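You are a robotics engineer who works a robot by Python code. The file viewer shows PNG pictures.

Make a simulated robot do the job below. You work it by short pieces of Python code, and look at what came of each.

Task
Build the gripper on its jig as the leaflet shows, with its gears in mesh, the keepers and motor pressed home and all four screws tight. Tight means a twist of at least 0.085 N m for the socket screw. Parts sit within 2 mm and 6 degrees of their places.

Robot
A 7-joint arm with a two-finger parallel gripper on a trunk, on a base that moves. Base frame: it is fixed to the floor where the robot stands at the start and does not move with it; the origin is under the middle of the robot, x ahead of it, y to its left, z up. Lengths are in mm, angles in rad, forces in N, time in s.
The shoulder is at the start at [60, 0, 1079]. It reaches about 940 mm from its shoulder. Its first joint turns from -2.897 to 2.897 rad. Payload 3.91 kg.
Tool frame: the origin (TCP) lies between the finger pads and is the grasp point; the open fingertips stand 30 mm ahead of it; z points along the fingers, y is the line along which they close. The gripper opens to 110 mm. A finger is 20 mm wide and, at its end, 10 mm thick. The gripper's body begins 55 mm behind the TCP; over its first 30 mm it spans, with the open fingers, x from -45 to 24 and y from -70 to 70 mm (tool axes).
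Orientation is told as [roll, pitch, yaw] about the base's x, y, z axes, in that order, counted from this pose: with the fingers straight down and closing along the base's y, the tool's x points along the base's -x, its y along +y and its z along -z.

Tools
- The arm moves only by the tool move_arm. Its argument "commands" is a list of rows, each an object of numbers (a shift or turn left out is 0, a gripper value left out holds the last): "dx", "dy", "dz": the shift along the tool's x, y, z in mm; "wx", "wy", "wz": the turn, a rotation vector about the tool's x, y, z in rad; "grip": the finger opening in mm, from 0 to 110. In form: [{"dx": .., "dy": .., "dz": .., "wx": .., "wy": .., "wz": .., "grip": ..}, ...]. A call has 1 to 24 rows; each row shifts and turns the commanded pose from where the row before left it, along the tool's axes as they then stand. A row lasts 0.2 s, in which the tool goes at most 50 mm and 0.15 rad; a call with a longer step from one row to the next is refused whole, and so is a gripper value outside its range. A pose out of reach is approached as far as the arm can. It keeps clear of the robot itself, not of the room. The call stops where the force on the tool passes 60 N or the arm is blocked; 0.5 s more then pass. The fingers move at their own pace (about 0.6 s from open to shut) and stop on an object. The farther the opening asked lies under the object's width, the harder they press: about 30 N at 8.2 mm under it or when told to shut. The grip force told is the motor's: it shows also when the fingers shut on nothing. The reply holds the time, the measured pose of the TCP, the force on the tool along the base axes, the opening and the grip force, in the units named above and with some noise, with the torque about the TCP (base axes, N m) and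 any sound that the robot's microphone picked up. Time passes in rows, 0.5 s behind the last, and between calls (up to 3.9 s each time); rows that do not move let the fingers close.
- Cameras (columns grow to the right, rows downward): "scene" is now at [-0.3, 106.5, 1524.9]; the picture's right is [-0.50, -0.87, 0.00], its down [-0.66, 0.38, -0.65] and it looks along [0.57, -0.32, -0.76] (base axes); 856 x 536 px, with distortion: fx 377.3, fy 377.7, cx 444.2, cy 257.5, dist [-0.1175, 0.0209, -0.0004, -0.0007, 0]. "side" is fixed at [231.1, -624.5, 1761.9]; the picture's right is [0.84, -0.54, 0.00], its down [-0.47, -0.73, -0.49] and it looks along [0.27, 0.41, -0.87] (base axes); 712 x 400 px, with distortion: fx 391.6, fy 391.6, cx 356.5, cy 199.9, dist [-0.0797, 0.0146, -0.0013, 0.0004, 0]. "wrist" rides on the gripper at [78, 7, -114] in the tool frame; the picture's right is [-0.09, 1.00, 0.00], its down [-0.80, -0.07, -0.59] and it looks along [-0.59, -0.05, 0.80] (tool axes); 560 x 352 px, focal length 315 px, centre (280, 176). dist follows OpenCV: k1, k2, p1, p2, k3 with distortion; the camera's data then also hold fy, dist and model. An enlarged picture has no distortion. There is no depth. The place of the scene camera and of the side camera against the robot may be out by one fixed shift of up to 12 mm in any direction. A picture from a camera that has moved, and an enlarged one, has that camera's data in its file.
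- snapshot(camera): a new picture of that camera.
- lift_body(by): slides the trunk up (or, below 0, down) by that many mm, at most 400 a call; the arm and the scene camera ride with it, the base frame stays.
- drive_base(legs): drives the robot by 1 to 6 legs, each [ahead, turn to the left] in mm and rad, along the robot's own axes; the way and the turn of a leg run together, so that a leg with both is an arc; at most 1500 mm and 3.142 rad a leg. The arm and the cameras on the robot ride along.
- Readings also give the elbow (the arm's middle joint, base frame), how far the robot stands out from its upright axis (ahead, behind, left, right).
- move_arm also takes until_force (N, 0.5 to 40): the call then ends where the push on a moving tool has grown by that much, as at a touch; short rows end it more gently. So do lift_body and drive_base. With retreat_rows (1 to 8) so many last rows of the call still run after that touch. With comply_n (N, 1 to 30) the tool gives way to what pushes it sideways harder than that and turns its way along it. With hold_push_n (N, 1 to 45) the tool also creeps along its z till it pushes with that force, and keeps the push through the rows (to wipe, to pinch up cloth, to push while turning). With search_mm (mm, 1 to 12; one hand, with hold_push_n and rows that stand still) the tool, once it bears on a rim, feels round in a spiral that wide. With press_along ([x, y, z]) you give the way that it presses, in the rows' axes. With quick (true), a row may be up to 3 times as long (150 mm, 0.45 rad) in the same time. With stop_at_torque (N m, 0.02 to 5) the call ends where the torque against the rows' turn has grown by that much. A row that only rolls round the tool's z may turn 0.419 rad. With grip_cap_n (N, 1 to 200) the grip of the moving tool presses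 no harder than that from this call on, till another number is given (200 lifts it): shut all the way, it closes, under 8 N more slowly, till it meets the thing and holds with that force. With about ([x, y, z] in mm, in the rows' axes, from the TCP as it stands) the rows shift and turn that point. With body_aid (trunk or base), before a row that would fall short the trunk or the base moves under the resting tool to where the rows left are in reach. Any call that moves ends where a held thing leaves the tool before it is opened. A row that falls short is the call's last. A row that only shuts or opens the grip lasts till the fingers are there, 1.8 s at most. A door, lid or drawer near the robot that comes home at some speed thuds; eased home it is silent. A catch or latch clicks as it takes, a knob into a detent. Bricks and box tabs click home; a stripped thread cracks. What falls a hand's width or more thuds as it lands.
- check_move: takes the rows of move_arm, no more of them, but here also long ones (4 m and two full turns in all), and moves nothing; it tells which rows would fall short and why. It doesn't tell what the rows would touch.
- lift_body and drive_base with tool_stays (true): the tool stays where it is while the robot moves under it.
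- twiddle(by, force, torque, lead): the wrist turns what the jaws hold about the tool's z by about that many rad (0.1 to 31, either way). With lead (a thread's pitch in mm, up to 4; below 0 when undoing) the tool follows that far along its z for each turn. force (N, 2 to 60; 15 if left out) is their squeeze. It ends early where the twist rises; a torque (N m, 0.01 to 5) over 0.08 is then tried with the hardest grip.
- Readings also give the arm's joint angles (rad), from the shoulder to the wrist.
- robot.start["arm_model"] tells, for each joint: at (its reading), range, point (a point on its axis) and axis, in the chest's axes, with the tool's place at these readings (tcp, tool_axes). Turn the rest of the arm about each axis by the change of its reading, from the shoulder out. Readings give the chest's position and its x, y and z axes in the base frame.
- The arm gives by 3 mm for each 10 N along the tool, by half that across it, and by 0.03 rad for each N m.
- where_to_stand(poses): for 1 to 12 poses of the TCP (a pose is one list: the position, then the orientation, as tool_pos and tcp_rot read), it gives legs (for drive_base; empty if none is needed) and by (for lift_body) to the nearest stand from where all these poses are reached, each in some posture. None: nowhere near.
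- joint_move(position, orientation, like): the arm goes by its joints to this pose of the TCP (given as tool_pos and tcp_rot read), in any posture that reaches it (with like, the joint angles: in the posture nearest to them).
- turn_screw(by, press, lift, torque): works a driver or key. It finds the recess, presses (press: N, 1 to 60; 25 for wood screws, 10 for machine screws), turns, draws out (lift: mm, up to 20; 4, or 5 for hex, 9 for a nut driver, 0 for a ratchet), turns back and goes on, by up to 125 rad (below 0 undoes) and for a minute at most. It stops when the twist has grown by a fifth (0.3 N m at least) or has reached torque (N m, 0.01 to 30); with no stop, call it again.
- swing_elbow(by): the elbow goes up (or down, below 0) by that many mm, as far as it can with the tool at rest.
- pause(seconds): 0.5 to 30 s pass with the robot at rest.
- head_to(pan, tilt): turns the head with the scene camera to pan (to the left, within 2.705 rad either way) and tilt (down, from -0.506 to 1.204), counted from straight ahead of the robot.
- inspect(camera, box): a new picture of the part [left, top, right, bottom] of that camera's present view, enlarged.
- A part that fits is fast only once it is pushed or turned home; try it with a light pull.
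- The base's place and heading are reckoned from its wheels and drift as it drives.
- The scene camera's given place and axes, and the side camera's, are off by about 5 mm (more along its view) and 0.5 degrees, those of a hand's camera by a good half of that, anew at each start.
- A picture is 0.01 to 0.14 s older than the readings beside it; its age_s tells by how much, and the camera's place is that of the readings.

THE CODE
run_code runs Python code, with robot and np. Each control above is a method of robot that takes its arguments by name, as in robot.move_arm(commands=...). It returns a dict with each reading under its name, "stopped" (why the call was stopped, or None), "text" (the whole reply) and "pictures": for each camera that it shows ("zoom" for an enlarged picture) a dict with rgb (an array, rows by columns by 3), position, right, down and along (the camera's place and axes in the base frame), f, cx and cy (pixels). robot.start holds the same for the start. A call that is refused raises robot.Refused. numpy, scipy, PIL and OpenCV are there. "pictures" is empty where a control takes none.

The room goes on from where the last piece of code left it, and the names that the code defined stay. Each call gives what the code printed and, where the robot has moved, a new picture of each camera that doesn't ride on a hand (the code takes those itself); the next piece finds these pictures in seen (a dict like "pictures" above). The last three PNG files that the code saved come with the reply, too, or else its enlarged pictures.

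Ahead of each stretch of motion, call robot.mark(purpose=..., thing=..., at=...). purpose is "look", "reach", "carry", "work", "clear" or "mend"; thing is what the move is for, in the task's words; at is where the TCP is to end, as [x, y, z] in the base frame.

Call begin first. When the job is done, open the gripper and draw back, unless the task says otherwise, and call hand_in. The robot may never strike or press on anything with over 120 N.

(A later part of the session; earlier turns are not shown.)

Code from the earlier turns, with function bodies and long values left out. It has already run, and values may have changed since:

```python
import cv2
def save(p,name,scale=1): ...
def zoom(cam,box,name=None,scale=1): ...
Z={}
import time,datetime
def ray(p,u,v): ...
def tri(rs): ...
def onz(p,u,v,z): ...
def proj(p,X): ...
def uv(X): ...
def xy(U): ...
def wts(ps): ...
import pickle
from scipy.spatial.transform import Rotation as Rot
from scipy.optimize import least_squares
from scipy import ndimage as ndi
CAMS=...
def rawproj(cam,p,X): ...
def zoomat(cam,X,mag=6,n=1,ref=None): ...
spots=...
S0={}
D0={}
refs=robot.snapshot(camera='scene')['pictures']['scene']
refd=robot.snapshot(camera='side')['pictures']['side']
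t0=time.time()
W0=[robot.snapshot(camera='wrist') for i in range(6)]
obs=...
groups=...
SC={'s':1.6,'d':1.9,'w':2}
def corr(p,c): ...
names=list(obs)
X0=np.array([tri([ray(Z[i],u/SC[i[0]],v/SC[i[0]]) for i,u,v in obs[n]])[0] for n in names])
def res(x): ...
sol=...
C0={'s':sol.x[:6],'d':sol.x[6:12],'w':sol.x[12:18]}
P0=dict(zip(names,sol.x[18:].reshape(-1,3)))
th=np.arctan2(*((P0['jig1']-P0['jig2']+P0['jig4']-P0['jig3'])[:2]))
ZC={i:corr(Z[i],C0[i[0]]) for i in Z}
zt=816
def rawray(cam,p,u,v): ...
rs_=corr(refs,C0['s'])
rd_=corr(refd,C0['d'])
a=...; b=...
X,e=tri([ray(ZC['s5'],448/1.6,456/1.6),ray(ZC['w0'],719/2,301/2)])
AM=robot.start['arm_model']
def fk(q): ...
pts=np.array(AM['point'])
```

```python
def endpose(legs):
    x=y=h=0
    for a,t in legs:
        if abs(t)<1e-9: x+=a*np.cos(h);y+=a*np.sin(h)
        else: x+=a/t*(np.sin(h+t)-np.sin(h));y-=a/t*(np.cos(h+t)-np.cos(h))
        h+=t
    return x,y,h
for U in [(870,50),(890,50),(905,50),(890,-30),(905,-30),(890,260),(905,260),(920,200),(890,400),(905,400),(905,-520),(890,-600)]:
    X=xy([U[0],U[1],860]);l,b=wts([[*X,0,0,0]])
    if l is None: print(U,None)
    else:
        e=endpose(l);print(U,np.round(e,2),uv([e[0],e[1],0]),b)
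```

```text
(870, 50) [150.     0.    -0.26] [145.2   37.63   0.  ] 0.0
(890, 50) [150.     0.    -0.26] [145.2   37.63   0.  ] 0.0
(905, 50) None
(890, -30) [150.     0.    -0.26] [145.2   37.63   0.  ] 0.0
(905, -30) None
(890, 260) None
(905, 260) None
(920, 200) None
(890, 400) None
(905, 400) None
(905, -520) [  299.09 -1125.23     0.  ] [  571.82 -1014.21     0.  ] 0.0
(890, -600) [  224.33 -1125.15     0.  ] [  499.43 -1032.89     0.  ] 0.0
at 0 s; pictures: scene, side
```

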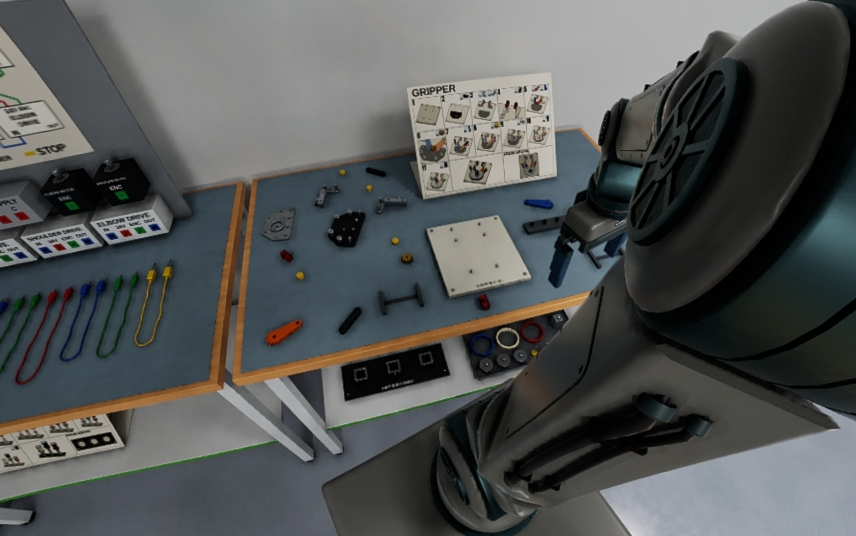

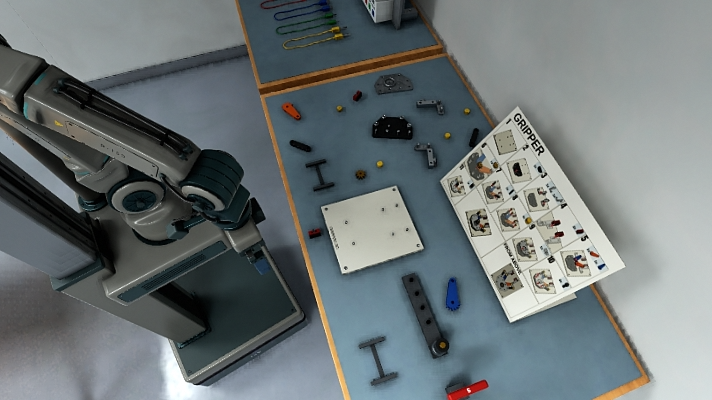

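```python
R0=np.diag([-1.,1,-1])
def rpy2R(r): return Rot.from_euler('xyz',r).as_matrix()@R0
def R2rpy(R): return Rot.from_matrix(R@R0.T).as_euler('xyz')
def Rz(a): return Rot.from_rotvec([0,0,a]).as_matrix()
def row(p0,Ra,p1,Rb,grip=None):
    d=Ra.T@(np.array(p1)-p0);w=Rot.from_matrix(Ra.T@Rb).as_rotvec()
    r=dict(dx=float(d[0]),dy=float(d[1]),dz=float(d[2]),wx=float(w[0]),wy=float(w[1]),wz=float(w[2]))
    if grip is not None: r['grip']=float(grip)
    return r
p0=np.array(robot.start['tool_pos']);Ra=rpy2R(robot.start['tcp_rot'])
for d in (690,705,715,725,732,740):
    r=robot.check_move(commands=[row(p0,Ra,[60+d,0,870],rpy2R([0,0,0]))]);print(d,r['text'][:400])
print(r.keys())
```

```text
690 every row is in reach
705 every row is in reach
715 every row is in reach
725 every row is in reach
732 every row is in reach
740 would fall short: row 1 (row 1: the arm is stretched; short by 11.0 mm and 0.0 rad; no clear posture reaches the last pose from here; it does with the base 100.0 mm ahead and 0.0 to the left; it does with the tool turned by [0.367, -0.367, 0.0] rad about the base axes; with body_aid the robot looks for a place from which the rows are in reach)
dict_keys(['stopped', 'text', 'would fall short', 'pictures'])
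at 0 s; pictures: scene, side
```

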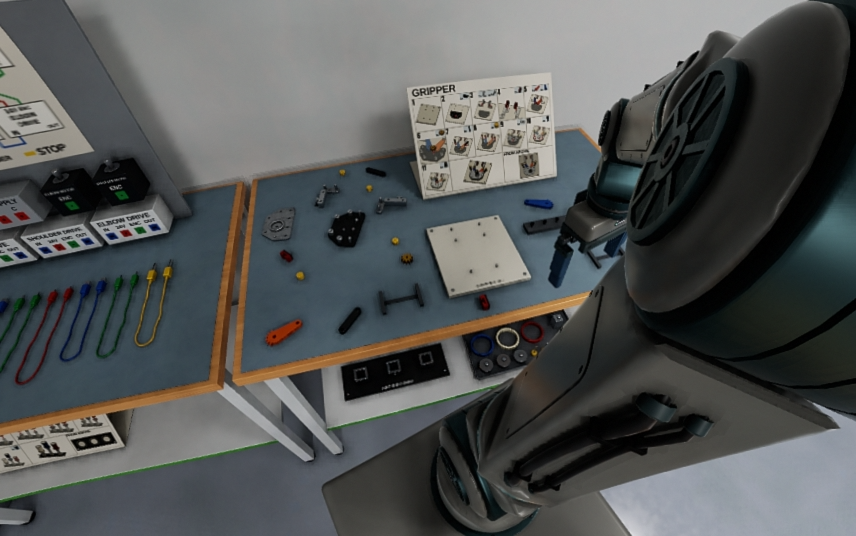

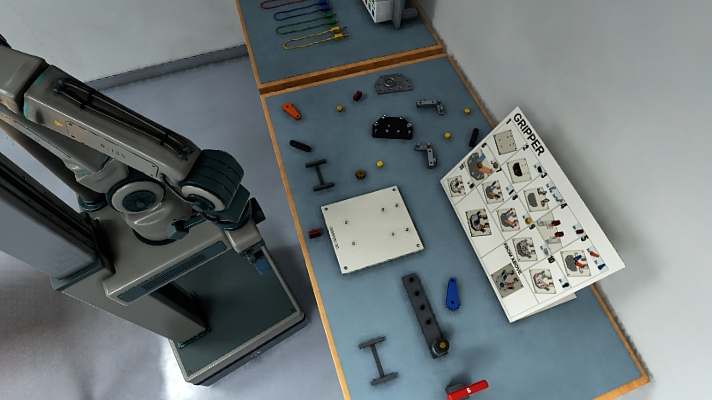

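```python
pickle.dump(dict(Z=Z,S0=S0,D0=D0,C0=C0,P0=P0),open('start.pkl','wb'))
robot.mark(purpose='reach',thing='base plate of the gripper',at=[float(v) for v in xy([367,-260,1100])])
r=robot.drive_base(legs=[[70,-0.251],[85,0]])
print(r['text']);LAST=r
```

```text
t: 2.2
tool_pos: [298.2, -341.3, 1100.9]
tcp_rot: [0.0, -0.001, -0.243]
ft_force: [0.1, -1.1, 0.3]
ft_torque: [0.0, 0.01, -0.04]
opening: 110.2
grasp_force: 0.2
joint angles: [0.054, -0.199, -0.894, 2.251, -0.182, 1.025, -0.841]
elbow: [153.0, -52.4, 1454.8]
trunk travel left (down, up): [-524.0, 86.0]
robot x, y, heading: [155.8, -29.8, -0.238]
stands out: [271.0, 250.0, 258.0, 339.0]
chest position: [156.1, -29.5, 1078.8]
chest axes: [[0.9712, -0.2383, -0.0005], [0.2383, 0.9712, 0.0], [0.0005, -0.0001, 1.0]]
head pan, tilt: [-0.518, 0.86]
at 2 s; pictures: scene, side
```

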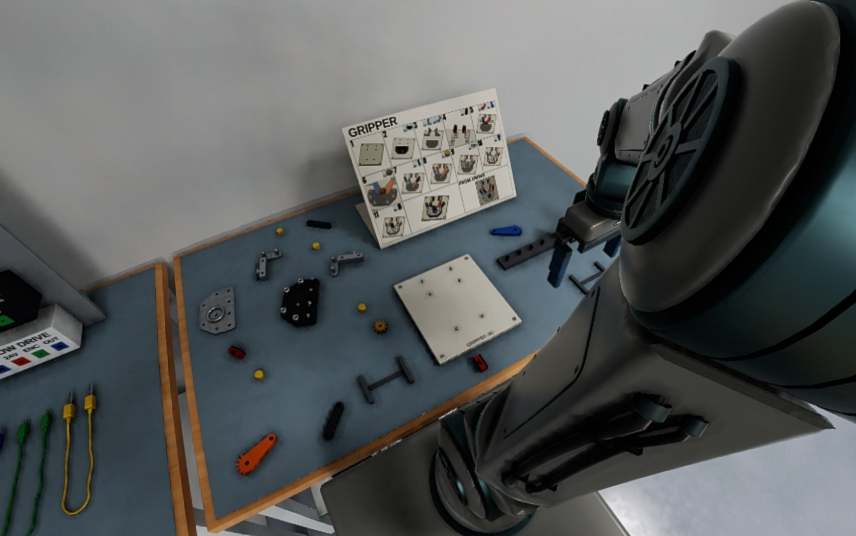

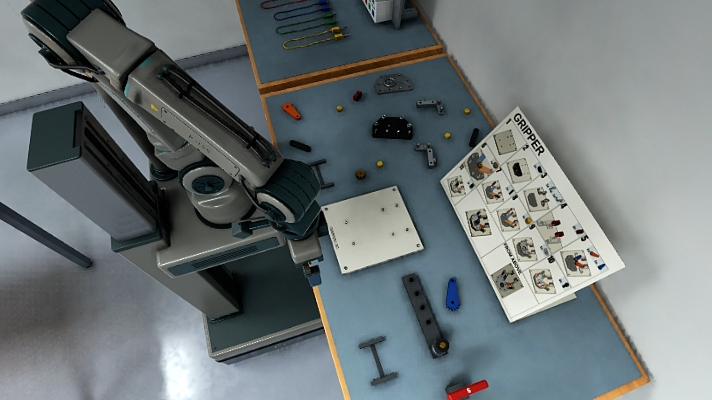

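```python
spotsU={'cover':(795,348,820),'base':(730,165,828),'jawA':(880,200,825),'jawB':(785,40,825),'linkF':(953,75,822),'keepF':(978,154,822),'padL':(660,300,825),'orange':(447,325,822),'linkN':(440,186,822),'gear':(600,35,822),'jigN':(470,-137,828),'jigF':(620,-137,828),'blue':(685,-368,822),'rack':(599,-370,830),'motor':(600,-477,850)}
refs1=robot.snapshot(camera='scene')['pictures']['scene']
S1={k:zoomat('scene',xy(U),6,1,refs1) for k,U in spotsU.items()}
W1=robot.snapshot(camera='wrist')['pictures']['wrist']
def gam(im,g=0.55): return (255*(im/255.)**g).astype(np.uint8)
def crop(p,X,w,h,scale=2,g=0.7):
    u,v=proj(p,X);M=np.array([[1/scale,0,u-0.5-w/2/scale],[0,1/scale,v-0.5-h/2/scale]])
    return gam(cv2.warpAffine(p['rgb'],M,(w,h),flags=cv2.INTER_CUBIC|cv2.WARP_INVERSE_MAP),g)
save(crop(S1['base'],xy((730,160,822)),1000,900,2.6,0.55),'a.png')
save(np.hstack([crop(S1['jawA'],xy((875,200,820)),700,600,3),crop(S1['jawB'],xy((785,35,820)),700,600,2.7)]),'b.png')
save(W1,'c.png',1.5)
```

```text
at 2 s; pictures: a.png, b.png, c.png
```

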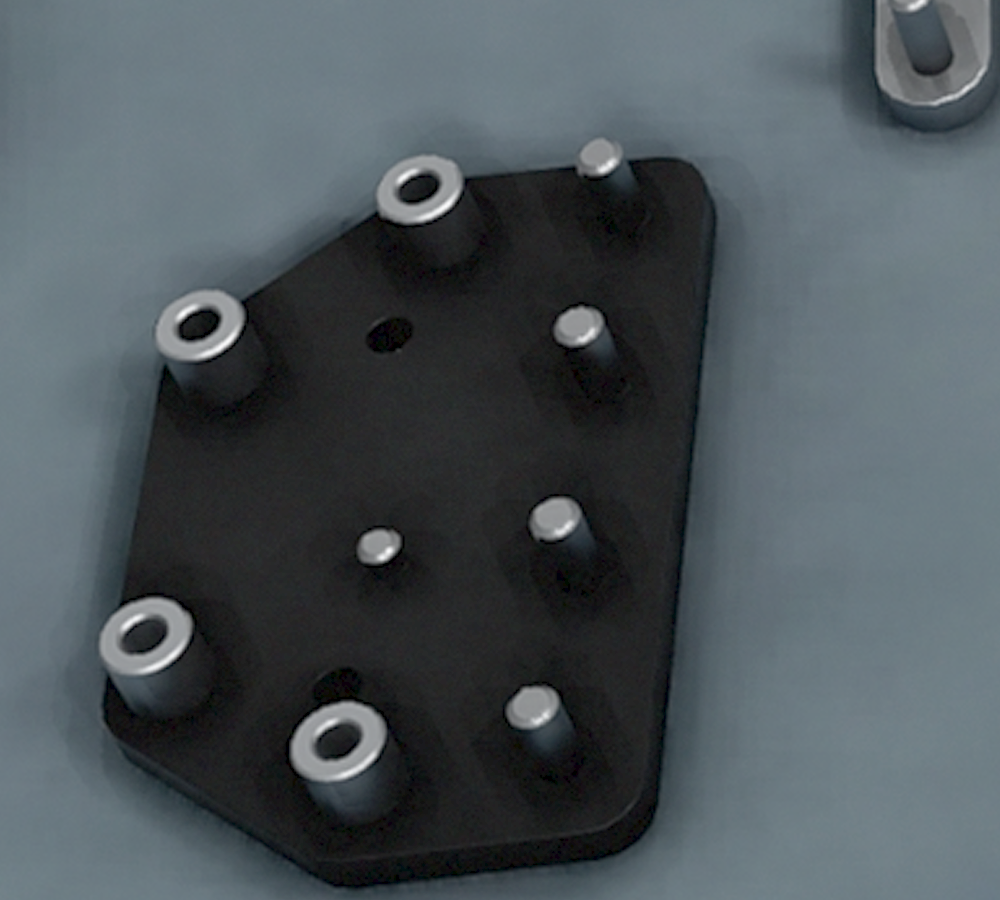

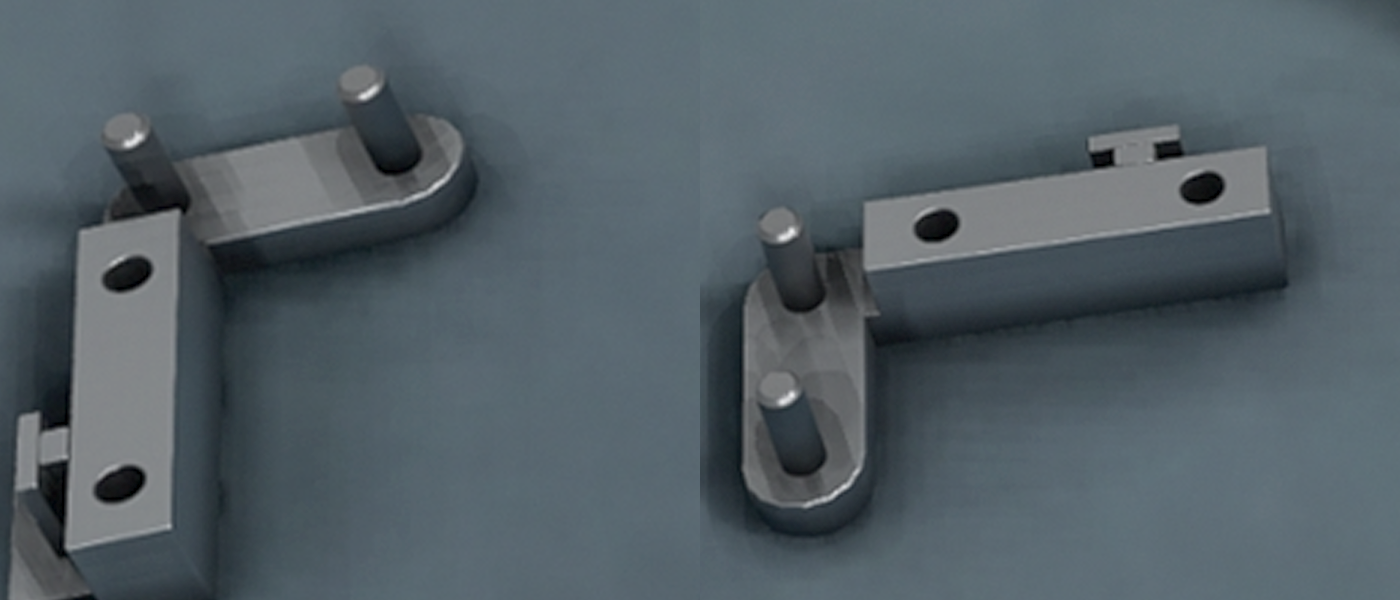

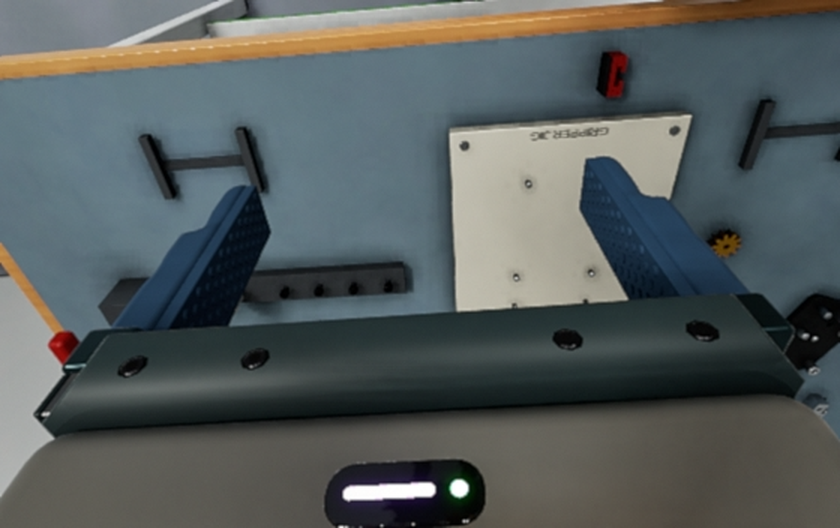

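```python
TH=0.2536;RW=Rz(TH)   # bench frame = RW @ base frame
def toW(p):
    q=dict(p)
    for k in('position','right','down','along'):q[k]=RW@np.array(p[k],float)
    M=np.c_[q['right'],q['down'],q['along']];U_,_,V_=np.linalg.svd(M);M=U_@V_
    q['right'],q['down'],q['along']=M.T
    return q
def sample(im,uvs):
    uvs=np.asarray(uvs);sh=uvs.shape[:-1];c=[uvs[...,1].ravel()-0.5,uvs[...,0].ravel()-0.5]
    if im.ndim==2: return ndi.map_coordinates(im,c,order=1,mode='nearest').reshape(sh)
    return np.stack([ndi.map_coordinates(im[...,i],c,order=1,mode='nearest').reshape(sh) for i in range(3)],-1)
def fl(p,s=0.8):
    if '_f' not in p: p['_f']=ndi.gaussian_filter(p['rgb'].astype(np.float32),(s,s,0))
    return p['_f']
def findcirc(p,C,r,sign=1,search=2.0,ax=np.eye(3),arc=None,fixr=False,band=0.6):
    # sign +1: inside darker; -1: inside brighter; 0: any colour edge. returns centre (3D, in its plane), radius, rms, strength
    im=fl(p);C=np.array(C,float);an=np.linspace(0,2*np.pi,64,endpoint=False) if arc is None else np.linspace(arc[0],arc[1],48)
    D=np.outer(np.cos(an),ax[:,0])+np.outer(np.sin(an),ax[:,1])
    px=np.linalg.norm(C-p['position'])/p['f'];h=max(px*0.8,0.1)
    def grad(P):
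        g=sample(im,proj(p,P+h*D))-sample(im,proj(p,P-h*D))
        return np.linalg.norm(g,axis=-1) if sign==0 else sign*g.sum(-1)/1.73
    if search>0:
        o=np.arange(-search,search+1e-6,max(h*1.2,search/14));O=np.array([a*ax[:,0]+b*ax[:,1] for a in o for b in o])
        g=grad(C+O[:,None,:]+r*D);sc=(np.sign(g)*np.sqrt(abs(g))).mean(1);C=C+O[np.argmax(sc)]
    for it in range(3):
        t=np.linspace(-band,band,41);g=grad(C+(r+t)[:,None,None]*D)
        i=np.clip(np.argmax(g,0),1,39);j=np.arange(len(an));gm=g[i,j]
        w=np.clip(g-0.6*gm,0,None)*(abs(t[:,None]-t[i])<2.5*h);tt=(w*t[:,None]).sum(0)/(w.sum(0)+1e-9)
        ok=(gm>max(0.2*np.median(gm),0.7))&(abs(tt)<band*0.95)
        if ok.sum()<10: return C,r,9,0
        A=np.c_[np.cos(an),np.sin(an),np.ones(len(an))][ok][:,:2 if fixr else 3];y=tt[ok];ww=np.ones(len(y))
        for k in range(6):
            x=np.linalg.lstsq(A*ww[:,None],y*ww,rcond=None)[0];e=y-A@x;s=max(1.5*np.median(abs(e)),0.02);ww=1/np.sqrt(1+(e/s/1.5)**2)
        C=C+x[0]*ax[:,0]+x[1]*ax[:,1]
        if not fixr:r=r+x[2]
    return C,r,1.48*np.median(abs(e)),float(np.median(gm))
def inview(p,X,m=15):
    u,v=proj(p,X);return m<u<p['rgb'].shape[1]-m and m<v<p['rgb'].shape[0]-m and (np.array(X)-p['position'])@p['along']>0
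PW={k:RW@v for k,v in P0.items()}
PW['bh2']=PW['bh1']+np.array([-55.3,-32.2,0])*np.array([1,-1,1])*1.0
VS0=[toW(corr(p,C0['s'])) for p in S0.values()];VD0=[toW(corr(p,C0['d'])) for p in D0.values()]
VS1=[toW(p) for p in S1.values()]
# first bring the new scene view onto the old points
def best(V,X):
    c=[(np.linalg.norm((proj(p,X)-np.array(p['rgb'].shape[1::-1])/2)/np.array(p['rgb'].shape[1::-1])),i) for i,p in enumerate(V) if inview(p,X)]
    return V[min(c)[1]] if c else None
for n,r,s in [('cov_c',3,1),('jA1',3.2,1),('jB1',3.2,1),('o1',3.2,1),('gear',3,1),('b1',3.2,1),('jig1',4.5,1),('jig3',4.5,1)]:
    for V,sr in ((VS0,1.5),(VD0,1.5),(VS1,14)):
        p=best(V,PW[n]);c=findcirc(p,PW[n],r,s,sr);c=findcirc(p,c[0],c[1],s,1);print(n,c[0]-PW[n],np.round(c[1:],2))
```

```text
cov_c [-0.65 -0.24  0.  ] [ 3.46  0.06 59.22]
cov_c [-0.25 -0.62  0.  ] [ 3.46  0.11 57.54]
cov_c [-4.1   9.11  0.  ] [ 3.54  0.08 80.45]
jA1 [-0.71 -0.13  0.  ] [ 3.33  0.04 77.21]
jA1 [-0.32 -0.67  0.  ] [ 3.4   0.09 97.43]
jA1 [-3.87  8.99  0.  ] [ 3.38  0.07 90.73]
jB1 [-0.57 -0.27  0.  ] [ 3.36  0.05 78.16]
jB1 [-0.13 -0.57  0.  ] [ 3.4   0.08 96.44]
jB1 [-2.81  8.13  0.  ] [ 3.35  0.11 86.46]
o1 [-0.35 -0.01  0.  ] [ 3.89  0.08 57.12]
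o1 [ 0.12 -0.34  0.  ] [ 3.89  0.05 64.05]
o1 [-4.39  7.9   0.  ] [ 3.92  0.04 69.22]
gear [-0.41 -0.07  0.  ] [ 3.2   0.02 50.06]
gear [ 0.17 -0.43  0.  ] [ 3.2   0.05 37.16]
gear [-2.56  6.9   0.  ] [ 3.23  0.02 48.91]
b1 [-0.43 -0.03  0.  ] [ 3.84  0.05 37.17]
b1 [ 0.64 -0.1   0.  ] [ 3.95  0.03 63.18]
b1 [-0.38  6.67  0.  ] [ 3.88  0.08 41.33]
jig1 [-0.58  0.02  0.  ] [ 4.88  0.13 51.66]
jig1 [ 0.28 -0.43  0.  ] [ 4.69  0.14 91.7 ]
jig1 [-2.61  6.41  0.  ] [ 4.91  0.21 66.57]
jig3 [-0.87 -0.12  0.  ] [ 4.99  0.18 62.33]
jig3 [ 0.36 -0.51  0.  ] [ 4.67  0.14 99.78]
jig3 [-1.48  6.66  0.  ] [ 4.95  0.15 67.71]
at 2 s; pictures: none, as the robot has not moved
```

```python
def initS1():
    pts=[]
    for n,r in [('cov_c',3.5),('jA1',3.4),('jB1',3.4),('o1',3.9),('gear',3.2),('b1',3.9),('jig1',4.9),('jig3',4.9)]:
        p=best(VS1,PW[n]);c=findcirc(p,PW[n],r,1,14)[0];pts.append((p,PW[n]-np.array([.3,.3,0]),proj(p,c)))
    f=lambda c:np.r_[np.concatenate([proj(corr(p,c),X)-q for p,X,q in pts]),c[:3]/5,c[3:]/0.01]
    return least_squares(f,np.zeros(6),x_scale=[1,1,1,1e-3,1e-3,1e-3]).x
c1=initS1();print(c1*[1,1,1,1e3,1e3,1e3]);VS1=[corr(p,c1) for p in VS1]
# pins, by hand from the stored pictures
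ZW={k:toW(v) for k,v in ZC.items()}
def t2(a,b): return tri([ray(ZW[i],u/SC[i[0]],v/SC[i[0]]) for i,u,v in (a,b)])[0]
PW.update(bp1=t2(('s1',912,451),('d1',580,538)),bp2=t2(('s1',886,518),('d1',491,534)),bp3=t2(('s1',856,594),('d1',396,529)),bp4=t2(('s1',828,670),('d1',307,525)),bpg=t2(('s1',778,598),('d1',414,487)),
 jAp1=t2(('s1',612,232),('d1',834,277)),jAp2=t2(('s1',706,230),('d1',850,342)),jBp1=t2(('s1',1083,342),('d2',1126,389)),jBp2=t2(('s1',1066,406),('d2',1055,389)))
PW['bh2']=onz(ZW['d1'],357/1.9,482/1.9,PW['bh1'][2])
FE={}
for n in PW:
    if n.startswith('cov'):FE[n]=(3.45,1)
    elif n in('kF','k2','k3','k4'):FE[n]=(7.3,0)
    elif n.startswith('post'):FE[n]=(3.0,1)
    elif n.startswith('bh'):FE[n]=(3.4,1)
    elif n in('jA1','jA2','jB1','jB2'):FE[n]=(3.4,1)
    elif n in('o1','o2','b1','b2','lN1','lN2','lF1','lF2'):FE[n]=(3.9,1)
    elif n=='gear':FE[n]=(3.2,1)
    elif n.startswith('jig'):FE[n]=(4.9,1)
    elif n[:2]=='bp' or n[:3] in('jAp','jBp'):FE[n]=(2.6,-1)
OB=[]
for n,(r,s) in FE.items():
    out=[]
    for key,V in (('s0',VS0),('d',VD0),('s1',VS1)):
        p=best(V,PW[n])
        if p is None: continue
        c=findcirc(p,PW[n]-np.array([.3,.3,0]),r,s,1.2);c=findcirc(p,c[0],c[1],s,0)
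        out.append('%s r%.2f e%.2f g%.0f'%(key,*c[1:]))
        if c[2]<0.25 and c[3]>2: OB.append((n,key,p,proj(p,c[0]),1.0 if (s==1) else 0.3))
    print(n,out)
```

```text
[ 1.43 -5.33 -4.14 -0.5  -4.   -4.84]
cov_c ['s0 r3.46 e0.06 g59', 'd r3.46 e0.11 g57', 's1 r3.54 e0.07 g80']
cov_p1 ['s0 r3.83 e0.04 g78', 'd r3.84 e0.09 g77', 's1 r3.87 e0.04 g93']
cov_p2 ['s0 r3.84 e0.04 g79', 'd r3.80 e0.12 g75', 's1 r3.86 e0.03 g95']
cov_p3 ['s0 r3.79 e0.06 g76', 'd r3.78 e0.15 g64', 's1 r3.85 e0.06 g91']
cov_p4 ['s0 r3.83 e0.08 g79', 'd r3.76 e0.08 g63', 's1 r3.85 e0.08 g92']
cov_s1 ['s0 r3.22 e0.02 g80', 'd r3.18 e0.06 g74', 's1 r3.25 e0.05 g94']
cov_s2 ['s0 r3.23 e0.05 g75', 'd r3.21 e0.09 g64', 's1 r3.27 e0.05 g92']
cov_s3 ['s0 r3.25 e0.04 g77', 'd r3.18 e0.10 g57', 's1 r3.26 e0.06 g90']
cov_s4 ['s0 r3.20 e0.03 g74', 'd r3.18 e0.07 g63', 's1 r3.26 e0.05 g92']
kF ['s0 r8.05 e0.10 g52', 'd r7.96 e0.08 g79', 's1 r7.98 e0.12 g58']
k2 ['s0 r7.99 e0.12 g52', 'd r7.90 e0.07 g78', 's1 r7.95 e0.11 g57']
k3 ['s0 r7.96 e0.11 g59', 'd r7.84 e0.10 g81', 's1 r7.92 e0.08 g61']
k4 ['s0 r7.26 e0.31 g55', 'd r7.93 e0.08 g70', 's1 r7.89 e0.14 g73']
post1 ['s0 r3.13 e0.20 g85', 'd r3.13 e0.12 g92', 's1 r3.23 e0.25 g94']
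post2 ['s0 r3.16 e0.21 g86', 'd r3.13 e0.16 g89', 's1 r3.23 e0.23 g100']
post3 ['s0 r3.14 e0.21 g86', 'd r3.11 e0.12 g75', 's1 r3.25 e0.24 g95']
post4 ['s0 r3.15 e0.23 g93', 'd r3.09 e0.06 g79', 's1 r3.26 e0.24 g97']
bh1 ['s0 r3.36 e0.19 g10', 'd r3.36 e0.24 g10', 's1 r3.42 e0.22 g8']
jA1 ['s0 r3.33 e0.04 g77', 'd r3.40 e0.09 g97', 's1 r3.38 e0.06 g91']
jA2 ['s0 r3.35 e0.05 g84', 'd r3.34 e0.09 g93', 's1 r3.38 e0.09 g95']
jB1 ['s0 r3.36 e0.05 g78', 'd r3.40 e0.08 g96', 's1 r3.35 e0.10 g87']
jB2 ['s0 r3.34 e0.05 g79', 'd r3.41 e0.10 g103', 's1 r3.37 e0.06 g86']
o1 ['s0 r3.89 e0.08 g57', 'd r3.89 e0.05 g64', 's1 r3.90 e0.04 g69']
o2 ['s0 r3.89 e0.03 g56', 'd r3.91 e0.05 g65', 's1 r3.90 e0.04 g69']
gear ['s0 r3.20 e0.02 g50', 'd r3.20 e0.05 g37', 's1 r3.22 e0.02 g49']
lN1 ['s0 r3.95 e0.10 g9', 'd r3.88 e0.18 g12', 's1 r3.92 e0.09 g8']
lN2 ['s0 r3.95 e0.13 g8', 'd r3.92 e0.20 g11', 's1 r3.98 e0.09 g9']
lF1 ['s0 r3.82 e0.15 g7', 'd r3.86 e0.17 g11', 's1 r3.82 e0.17 g7']
lF2 ['s0 r3.79 e0.15 g7', 'd r3.92 e0.14 g10', 's1 r3.93 e0.10 g7']
b1 ['s0 r3.84 e0.05 g37', 'd r3.95 e0.03 g63', 's1 r3.87 e0.07 g41']
b2 ['s0 r3.85 e0.04 g32', 'd r3.94 e0.04 g55', 's1 r3.88 e0.07 g39']
jig1 ['s0 r4.88 e0.13 g52', 'd r4.69 e0.14 g92', 's1 r4.89 e0.21 g66']
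jig2 ['s0 r4.90 e0.12 g78', 'd r4.61 e0.11 g111', 's1 r4.87 e0.17 g80']
jig3 ['s0 r4.99 e0.18 g62', 'd r4.67 e0.14 g100', 's1 r4.94 e0.15 g68']
jig4 ['s0 r4.97 e0.16 g54', 'd r4.75 e0.19 g96', 's1 r4.93 e0.15 g41']
bh2 ['s0 r1.91 e0.21 g7', 'd r3.39 e0.10 g8', 's1 r3.48 e0.24 g6']
bp1 ['s0 r2.22 e0.08 g52', 'd r3.39 e0.08 g83', 's1 r3.27 e0.17 g46']
bp2 ['s0 r3.44 e0.21 g71', 'd r3.47 e0.05 g93', 's1 r3.42 e0.11 g82']
bp3 ['s0 r3.47 e0.12 g77', 'd r3.39 e0.09 g78', 's1 r3.47 e0.11 g80']
bp4 ['s0 r3.47 e0.12 g79', 'd r3.43 e0.06 g80', 's1 r3.39 e0.13 g81']
bpg ['s0 r2.83 e0.17 g74', 'd r2.91 e0.04 g87', 's1 r2.86 e0.17 g82']
jAp1 ['s0 r1.40 e0.17 g106', 'd r3.32 e0.14 g35', 's1 r2.83 e0.40 g27']
jAp2 ['s0 r1.30 e0.14 g96', 'd r3.26 e0.22 g68', 's1 r3.09 e0.40 g25']
jBp1 ['s0 r1.57 e0.07 g77', 'd r3.14 e0.13 g39', 's1 r3.01 e0.36 g32']
jBp2 ['s0 r3.32 e0.34 g36', 'd r3.09 e0.10 g40', 's1 r3.00 e0.33 g38']
at 2 s; pictures: none, as the robot has not moved
```

```python
OB=[o for o in OB if not (o[0] in('bh2','bp1') and o[1]=='s0') and not o[0][:3] in('jAp','jBp')]
names=sorted({o[0] for o in OB});X0=np.array([PW[n] for n in names])
groups={'cov':[k for k in names if k.startswith('cov')],'k':['kF','k2','k3','k4'],'post':['post1','post2','post3','post4'],'j':['jA1','jA2','jB1','jB2'],'cr':['o1','o2','b1','b2','lN1','lN2','lF1','lF2'],'jig':['jig1','jig2','jig3','jig4'],'bp':['bp1','bp2','bp3','bp4'],'bh':['bh1','bh2']}
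keys=['s0','d','s1']
def res(x):
    X=x[18:].reshape(-1,3);r=[]
    for n,key,p,q,w in OB:
        i=keys.index(key);r+=list((proj(corr(p,x[6*i:6*i+6]),X[names.index(n)])-q)/0.15*w)
    for g in groups.values():
        zz=np.array([X[names.index(n),2] for n in g]);r+=list((zz-zz.mean())/0.05)
    g=lambda n:X[names.index(n)]
    r+=list(x[:3]/5)+list(x[3:6]/.005)+list(x[6:9]/5)+list(x[9:12]/.005)+list(x[12:15]/5)+list(x[15:18]/.005)
    r+=list((g('jig1')-PW['jig1']-[-3,6.5,0])/0.5)
    return np.array(r)
sol=least_squares(res,np.r_[np.zeros(18),X0.ravel()],loss='soft_l1',x_scale=np.r_[[1,1,1,1e-3,1e-3,1e-3]*3,np.ones(X0.size)])
print(sol.cost,len(OB),np.std(sol.fun),sol.x[:18].reshape(3,6)*[1,1,1,1e3,1e3,1e3])
P1=dict(zip(names,sol.x[18:].reshape(-1,3)))
VS0=[corr(p,sol.x[:6]) for p in VS0];VD0=[corr(p,sol.x[6:12]) for p in VD0];VS1=[corr(p,sol.x[12:18]) for p in VS1]
def local(ns,a,b,o=None):
    # y axis from a to b, origin at the middle
    y=P1[b]-P1[a];y[2]=0;y/=np.linalg.norm(y);x=np.cross(y,[0,0,1]);o=(P1[a]+P1[b])/2
    print('origin',o,'yaw',round(np.arctan2(x[1],x[0]),4))
    for n in ns: d=P1[n]-o;print('  ',n,np.array([d@x,d@y,P1[n][2]]))
local(groups['cov'],'cov_p4','cov_p1');local(groups['post']+groups['bp']+['bpg','bh1','bh2'],'bp4','bp1');local(groups['jig'],'jig2','jig1')
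for a,b in [('o1','o2'),('b1','b2'),('lN1','lN2'),('lF1','lF2'),('jA1','jA2'),('jB1','jB2')]:print(a,P1[a],P1[b],round(np.linalg.norm(P1[a]-P1[b]),2),round(np.arctan2(*(P1[b]-P1[a])[1::-1]),3))
for n in groups['k']+['gear']:print(n,P1[n])
```

```text
39.122884226804956 119 0.5883657770968338 [[-3.06  5.14 -0.83  0.23 -1.15  1.83]
 [-4.26  6.5  -0.37  0.26 -1.7   1.03]
 [-3.6   6.32 -1.02 -0.34 -1.5   1.28]]
origin [791.72 325.76 821.59] yaw -1.6992
   cov_c [-29.28 -10.83 821.58]
   cov_p1 [ -0.    50.03 821.6 ]
   cov_p2 [ -0.02  17.52 821.59]
   cov_p3 [  0.   -17.52 821.58]
   cov_p4 [ -0.   -50.03 821.57]
   cov_s1 [-28.03  50.05 821.6 ]
   cov_s2 [-58.05  28.03 821.6 ]
   cov_s3 [-58.08 -27.99 821.59]
   cov_s4 [-28.05 -50.02 821.57]
origin [715.61 147.12 840.07] yaw -1.943
   post1 [-27.81  49.97 837.26]
   post2 [-57.87  27.97 837.26]
   post3 [-57.84 -28.1  837.26]
   post4 [-27.85 -50.09 837.24]
   bp1 [ -0.    50.01 840.07]
   bp2 [  0.01  17.56 840.08]
   bp3 [ -0.01 -17.46 840.08]
   bp4 [ -0.   -50.01 840.07]
   bpg [-29.33 -10.79 829.01]
   bh1 [-33.81  31.85 824.69]
   bh2 [-33.83 -32.14 824.65]
origin [ 452.72 -130.84  829.08] yaw 0.0016
   jig1 [  0.    88.1  829.08]
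   jig2 [  0.   -88.1  829.08]
   jig3 [195.99 -88.27 829.1 ]
   jig4 [196.04  87.86 829.09]
o1 [434.83 353.44 826.58] [457.08 303.51 826.58] 54.66 -1.151
b1 [ 672.8  -382.17  826.56] [ 695.29 -332.39  826.56] 54.63 1.146
lN1 [417.46 210.22 826.56] [457.23 172.73 826.55] 54.66 -0.756
lF1 [968.24  81.31 826.56] [932.89  39.59 826.54] 54.68 -2.274
jA1 [881.33 222.84 834.51] [842.27 231.61 834.5 ] 40.03 2.921
jB1 [794.47  45.12 834.51] [781.92   7.08 834.51] 40.05 -1.889
kF [975.85 161.46 827.64]
k2 [874.52  90.03 827.64]
k3 [642.04  54.16 827.64]
k4 [591.6  295.37 827.64]
gear [576.97  37.34 828.56]
at 2 s; pictures: none, as the robot has not moved
```

```python
FA=zoom('wrist',[100,105,212,175]);FB=zoom('wrist',[365,92,477,162])
save(gam(FA['rgb'],0.7),'a.png',2.2);save(gam(FB['rgb'],0.7),'b.png',2.2)
for p in (FA,FB):print({k:v for k,v in p.items() if k!='rgb'},p['rgb'].shape)
Rt=rpy2R(LAST['tcp_rot']);pt=np.array(LAST['tool_pos'])
np.set_printoptions(precision=4)
print(Rt.T@(FA['position']-pt),Rt.T@FA['right'],Rt.T@FA['down'],Rt.T@FA['along'])
Rt0=rpy2R(robot.start['tcp_rot']);pt0=np.array(robot.start['tool_pos']);p=Z['w0']
print(Rt0.T@(p['position']-pt0),Rt0.T@p['right'],Rt0.T@p['down'],Rt0.T@p['along'])
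print(LAST['tool_pos'],LAST['tcp_rot'])
np.set_printoptions(precision=2)
```

```text
{'position': array([ 223.2, -316.8, 1215.1]), 'right': array([ 0.32,  0.95, -0.  ]), 'down': array([ 0.76, -0.26,  0.6 ]), 'along': array([ 0.56, -0.19, -0.8 ]), 'f': 1575.1, 'cx': 900.0, 'cy': 356.0, 'age_s': 0.092} (352, 560, 3)
{'position': array([ 223.2, -316.8, 1215.1]), 'right': array([ 0.32,  0.95, -0.  ]), 'down': array([ 0.76, -0.26,  0.6 ]), 'along': array([ 0.56, -0.19, -0.8 ]), 'f': 1575.1, 'cx': -425.0, 'cy': 421.0, 'age_s': 0.092} (352, 560, 3)
[  78.5774    5.734  -114.2786] [-0.0871  0.9962  0.0019] [-0.8013 -0.069  -0.5943] [-0.5918 -0.0533  0.8043]
[  77.3938    6.0484 -114.5123] [-0.0875  0.9961 -0.0016] [-0.8018 -0.0714 -0.5934] [-0.5911 -0.0506  0.805 ]
[298.2, -341.3, 1100.9] [0.0, -0.001, -0.243]
at 2 s; pictures: a.png, b.png
```

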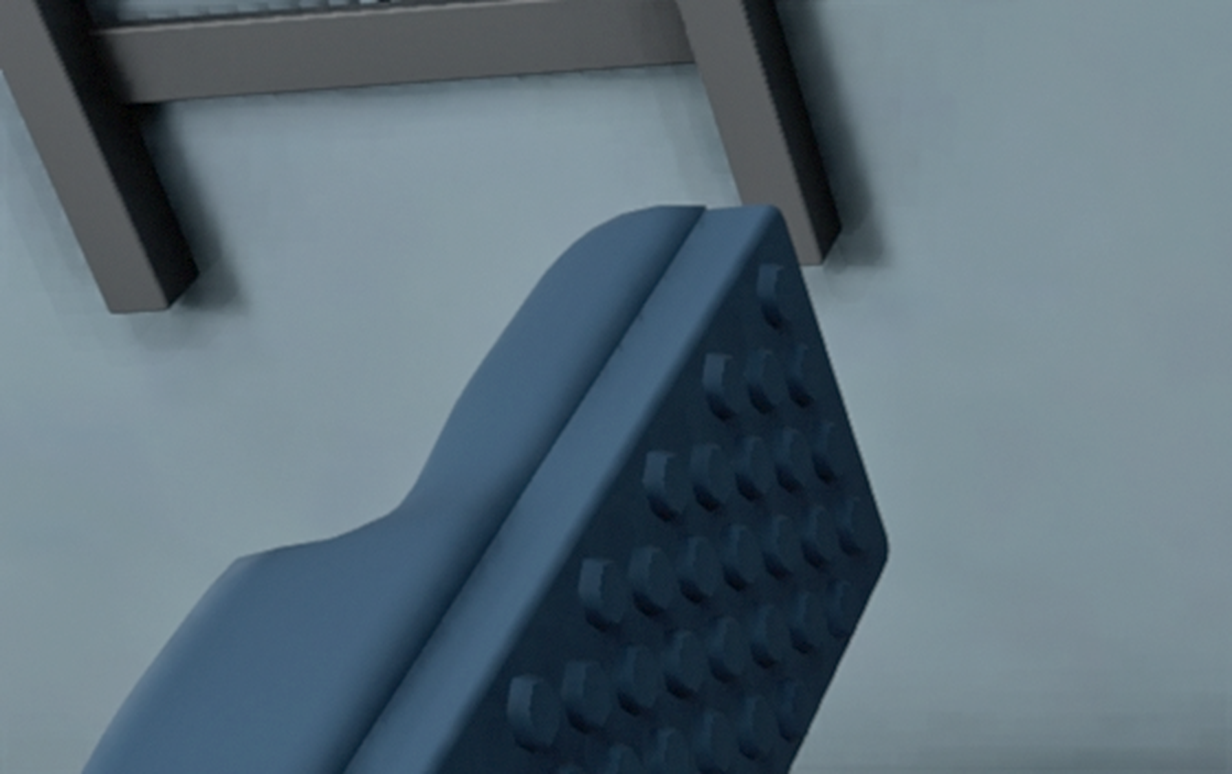

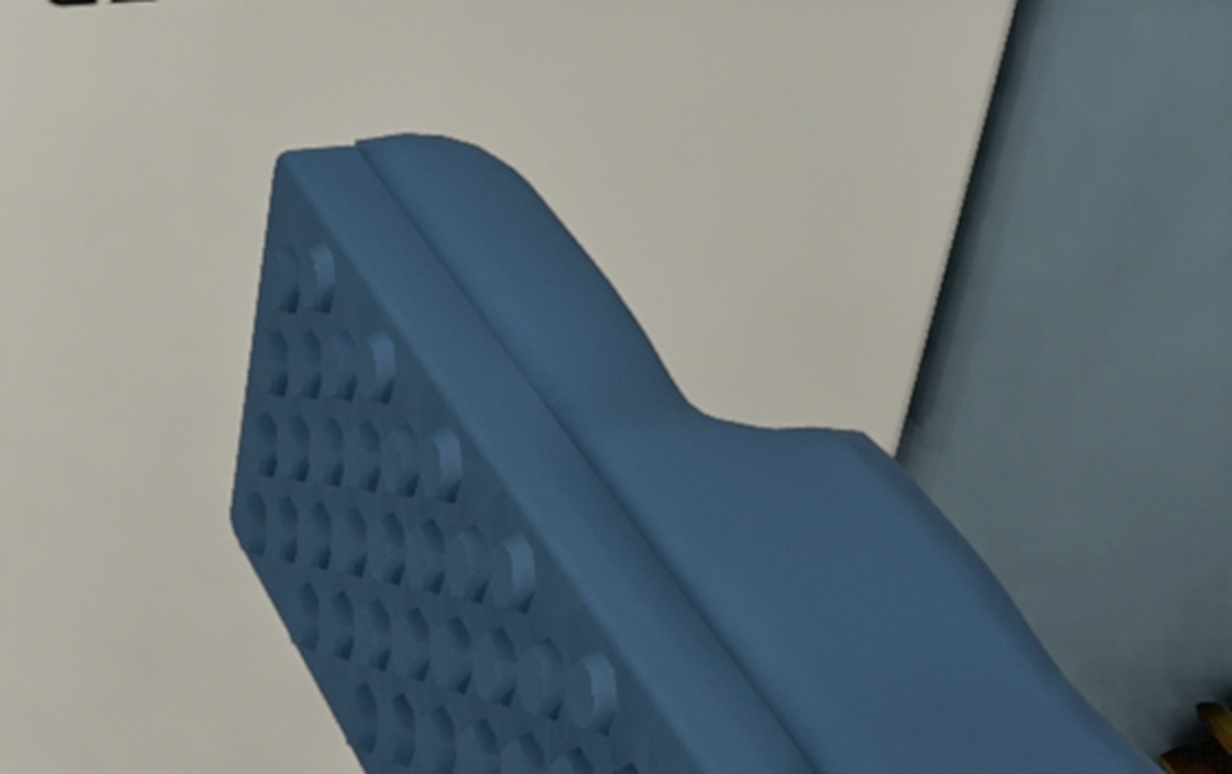

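```python
def camM(p): return np.c_[p['right'],p['down'],p['along']]
def orth(M): U_,_,V_=np.linalg.svd(M);return U_@V_
CT_p=np.array([78.1,6.5,-114.3]);CT_R=orth(np.array([[-0.0872,0.9962,0.0],[-0.8016,-0.0701,-0.5938],[-0.5915,-0.0518,0.8046]]).T)
def intool(p,cp=None,cR=None):
    q=dict(p);q['position']=CT_p if cp is None else cp;M=CT_R if cR is None else cR;q['right'],q['down'],q['along']=M.T;return q
for p,y,pts in ((FA,-55.6,[(778,203),(891,552),(800,740),(440,774),(706,206)]),(FB,55.6,[(276,153),(229,523),(365,773),(690,774),(356,143)])):
    q=intool(p)
    for u,v in pts:
        o,d=ray(q,u/2.2,v/2.2);print((u,v),o+d*(y-o[1])/d[1],o+d*(30-o[2])/d[2])
W1z=[toW(zoomat('wrist',xy(U),6,1,W1)) for U in (P1['jig1'],P1['jig2'],P1['gear'],[493,-162,833],[597,-301,840],[597,-380,840],[400,-130,830],[600,-570,880])]
for p,n,r in zip(W1z,['jig1','jig2','gear'],[4.9,4.9,3.2]):
    c=findcirc(p,P1[n],r,1,6);c=findcirc(p,c[0],c[1],1,0.5);print(n,c[0]-P1[n],c[1:])
save(np.vstack([np.hstack([gam(W1z[i]['rgb'],0.7) for i in (3,4)]),np.hstack([gam(W1z[i]['rgb'],0.7) for i in (6,7)])]),'a.png',1.2)
```

```text
(778, 203) [  9.32 -55.6   31.29] [  9.93 -55.05  30.  ]
(891, 552) [ -9.94 -55.6   31.26] [ -9.18 -55.06  30.  ]
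(800, 740) [ -9.74 -55.6   14.95] [-19.96 -62.83  30.  ]
(440, 774) [  8.93 -55.6  -13.02] [-20.46 -81.98  30.  ]
(706, 206) [ 13.01 -55.6   23.78] [ 10.07 -58.4   30.  ]
(276, 153) [ 8.36 55.6  33.18] [ 9.87 54.54 30.  ]
(229, 523) [-10.91  55.6   33.12] [-9.02 54.56 30.  ]
(365, 773) [-10.84  55.6   11.21] [-24.15  62.95  30.  ]
(690, 774) [  8.03  55.6  -16.83] [-25.64  79.19  30.  ]
(356, 143) [13.23 55.6  23.22] [10.04 58.02 30.  ]
jig1 [ 5.13 -6.45  0.  ] (np.float64(4.703217011606183), np.float64(0.16913222422145935), 77.82659912109375)
jig2 [ 4.87 -6.38  0.  ] (np.float64(4.710803039019738), np.float64(0.13289540038891148), 62.443382263183594)
gear [ 5.55 -6.51  0.  ] (np.float64(3.1758596397191643), np.float64(0.016506556113199705), 50.55680847167969)
at 2 s; pictures: a.png
```

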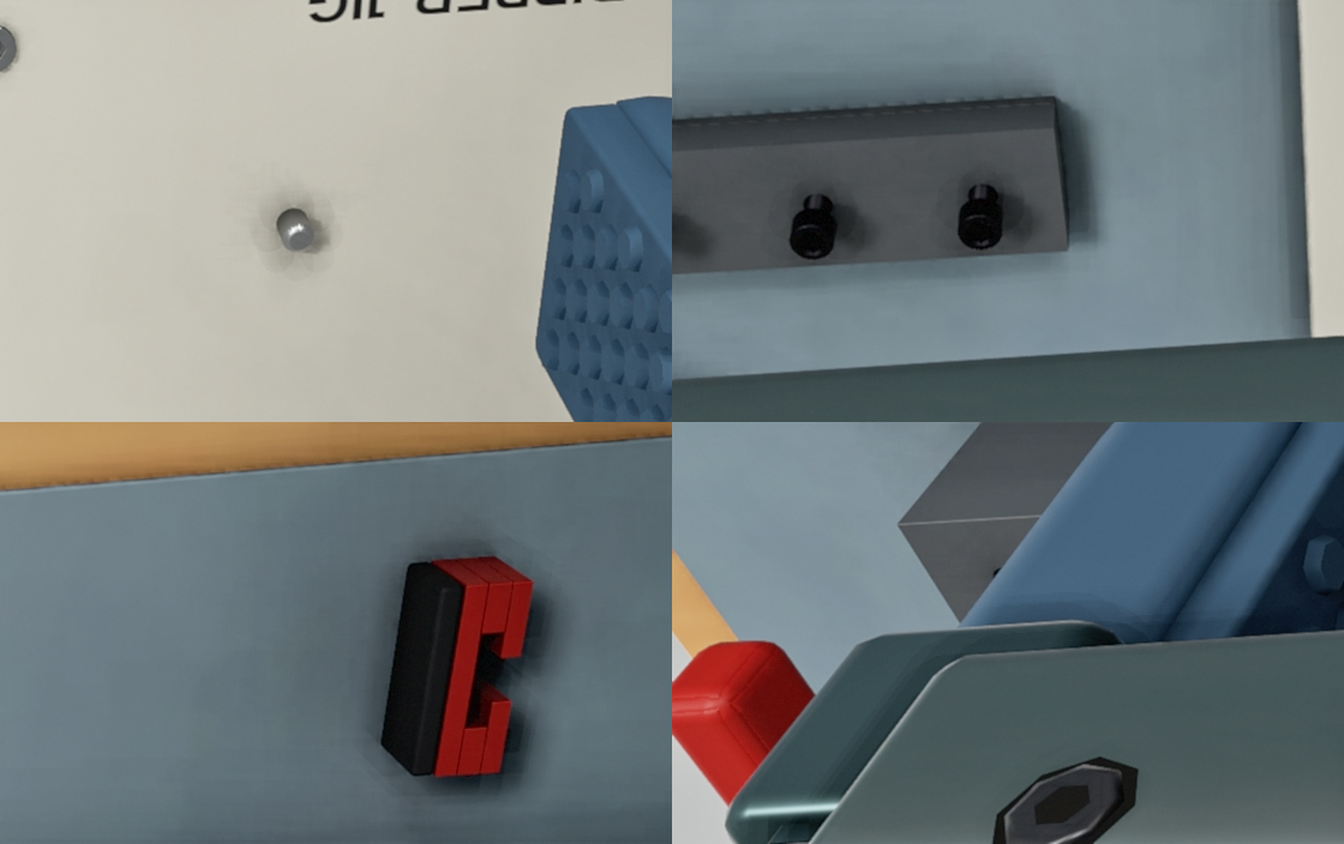

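```python
LOG=[];ST={}
def Rw(psi,tilt=0.): return Rz(psi)@Rot.from_rotvec([0,-tilt,0]).as_matrix()@R0   # tilt>0: fingers lean away from the camera side
def rdpose(r): return RW@np.array(r['tool_pos']),RW@rpy2R(r['tcp_rot'])
def campose(p):
    q=toW(p);R=camM(q)@CT_R.T;return q['position']-R@CT_p,R
def update(r,show=True):
    global LAST,REF
    LAST=r;REF=(r.get('pictures') or {}).get('wrist') or robot.snapshot(camera='wrist')['pictures']['wrist']
    ST['p'],ST['R']=campose(REF);ST['rp'],ST['rR']=rdpose(r)
    LOG.append(dict(t=r['t'],p=ST['p'],R=ST['R'],rp=ST['rp'],rR=ST['rR'],q=r['joint angles'],F=r['ft_force'],cp=ST.get('cp'),cR=ST.get('cR')))
    if show:
        e=R2rpy(ST['R']);s='t%.1f p=%s rpy=%s F=%s T=%s open %.1f gf %.1f'%(r['t'],ST['p'],np.round(e,4).tolist(),RW@r['ft_force'],RW@r['ft_torque'],r['opening'],r['grasp_force'])
        if 'cp' in ST: s+=' | p-cmd %s rot %s'%(ST['p']-ST['cp'],Rot.from_matrix(ST['R']@ST['cR'].T).as_rotvec()*1e3)
        print(s)
        ex=[l for l in r['text'].split('\n') if l.split(':')[0] not in ('t','tool_pos','tcp_rot','ft_force','ft_torque','opening','grasp_force','joint angles','elbow','trunk travel left (down, up)','robot x, y, heading','stands out','chest position','chest axes','head pan, tilt')]
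        if ex or r['stopped']: print('   >>',r['stopped'],ex)
    return r
def path(pts,rad=40):
    pts=[np.array(p,float) for p in pts];out=[pts[0]]
    for i in range(1,len(pts)-1):
        a,b,c=pts[i-1:i+2];la=np.linalg.norm(a-b);lc=np.linalg.norm(c-b);rr=rad[i-1] if hasattr(rad,'__len__') else rad
        ra=min(rr,la*(0.5 if i>1 else 0.6));rc=min(rr*2,lc*(0.5 if i<len(pts)-2 else 0.6))
        if i==len(pts)-2 and i>1: ra=min(rr*2,la*0.5);rc=min(rr,lc*0.6)
        A=b+(a-b)/la*ra;C=b+(c-b)/lc*rc
        out+=[(1-t)**2*A+2*t*(1-t)*b+t*t*C for t in np.linspace(0,1,15)]
    out.append(pts[-1]);return np.array(out)
def mkposes(pts,R1,rad=40,vmax=46,turn=(0,1),rv=None,nmin=2,p0=None,Ra=None,ramp=2.5):
    p0=ST['cp'] if p0 is None else p0;Ra=ST['cR'] if Ra is None else Ra
    P=path([p0]+list(pts),rad);s=np.r_[0,np.cumsum(np.linalg.norm(np.diff(P,axis=0),axis=1))];L=max(s[-1],1e-6)
    w=Rot.from_matrix(R1@Ra.T).as_rotvec() if rv is None else np.array(rv,float)
    rest=Rot.from_matrix((Rot.from_rotvec(w).as_matrix()@Ra).T@R1).as_rotvec()
    A=np.linalg.norm(w)+np.linalg.norm(rest)
    f=np.linspace(0,1,600);g=np.clip((f-turn[0])/(turn[1]-turn[0]),0,1)
    c=np.r_[0,np.cumsum(np.maximum(np.diff(f)*L/vmax,np.diff(g)*A/0.14))]
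    for n in range(nmin,200):
        k=np.arange(n)+0.5;v=np.minimum(1,np.minimum(k,n-k)/ramp+0.08)
        if v.sum()>=c[-1]:break
    ff=np.interp(np.cumsum(v)/v.sum()*c[-1],c,f);gg=np.interp(ff,f,g)
    return [(np.array([np.interp(a*L,s,P[:,i]) for i in range(3)]),Rot.from_rotvec(w*b).as_matrix()@Ra@Rot.from_rotvec(rest*b).as_matrix()) for a,b in zip(ff,gg)]
def mkrows(poses,grip=None,gat=0,p0=None,Ra=None):
    p=ST['cp'] if p0 is None else p0;R=ST['cR'] if Ra is None else Ra;rows=[]
    for i,(q,S) in enumerate(poses):
        rows.append(row(p,R,q,S,grip if (grip is not None and i>=gat) else None));p,R=q,S
    return rows
def run(poses,grip=None,gat=0,check=True,show=True,**kw):
    rows=mkrows(poses,grip,gat)
    if check:
        c=robot.check_move(commands=rows[:24])
        if 'every row' not in c['text']: raise RuntimeError(c['text'])
    for i in range(0,len(rows),24):
        r=robot.move_arm(commands=rows[i:i+24],**kw);ST['cp'],ST['cR']=poses[min(i+24,len(rows))-1]
        update(r,show)
        if r['stopped']: break
    return r
def go(pts,R1=None,grip=None,gat=0,check=True,opts={},**kw):
    return run(mkposes(pts,ST['cR'] if R1 is None else R1,**kw),grip,gat,check,**opts)
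def mark(purpose,thing,at): robot.mark(purpose=purpose,thing=thing,at=[round(float(v),1) for v in RW.T@np.array(at,float)])
update(LAST);ST['cp'],ST['cR']=ST['p'].copy(),ST['R'].copy()
WV=[]  # stored wrist views
OFF=np.array([5.2,-6.4,0]);PP={k:v+OFF for k,v in P1.items()}
mark('reach','base plate',[731,167,848])
r=go([[490,-125,1010]],Rw(-0.08))
print(list(r['pictures']),r['joint angles'])
save(REF,'a.png',1.5)
```

```text
t2.2 p=[ 373.87 -256.55 1100.92] rpy=[-0.0019, -0.0014, 0.0106] F=[ 0.37 -1.04  0.3 ] T=[-0.    0.01 -0.04] open 110.2 gf 0.2
t4.0 p=[ 487.43 -122.34 1012.05] rpy=[0.0051, 0.0015, -0.0816] F=[ 0.61  0.05 -0.1 ] T=[-0.02  0.01 -0.01] open 110.2 gf 0.1 | p-cmd [-2.57  2.66  2.05] rot [ 5.23  1.07 -1.62]
   >> None ["joints allow a turn about the tool's z of: [3.316, -2.618]"]
[] [-0.131, 0.03, -0.613, 2.409, 0.03, 0.714, -0.412]
at 4 s; pictures: scene, side, a.png
```

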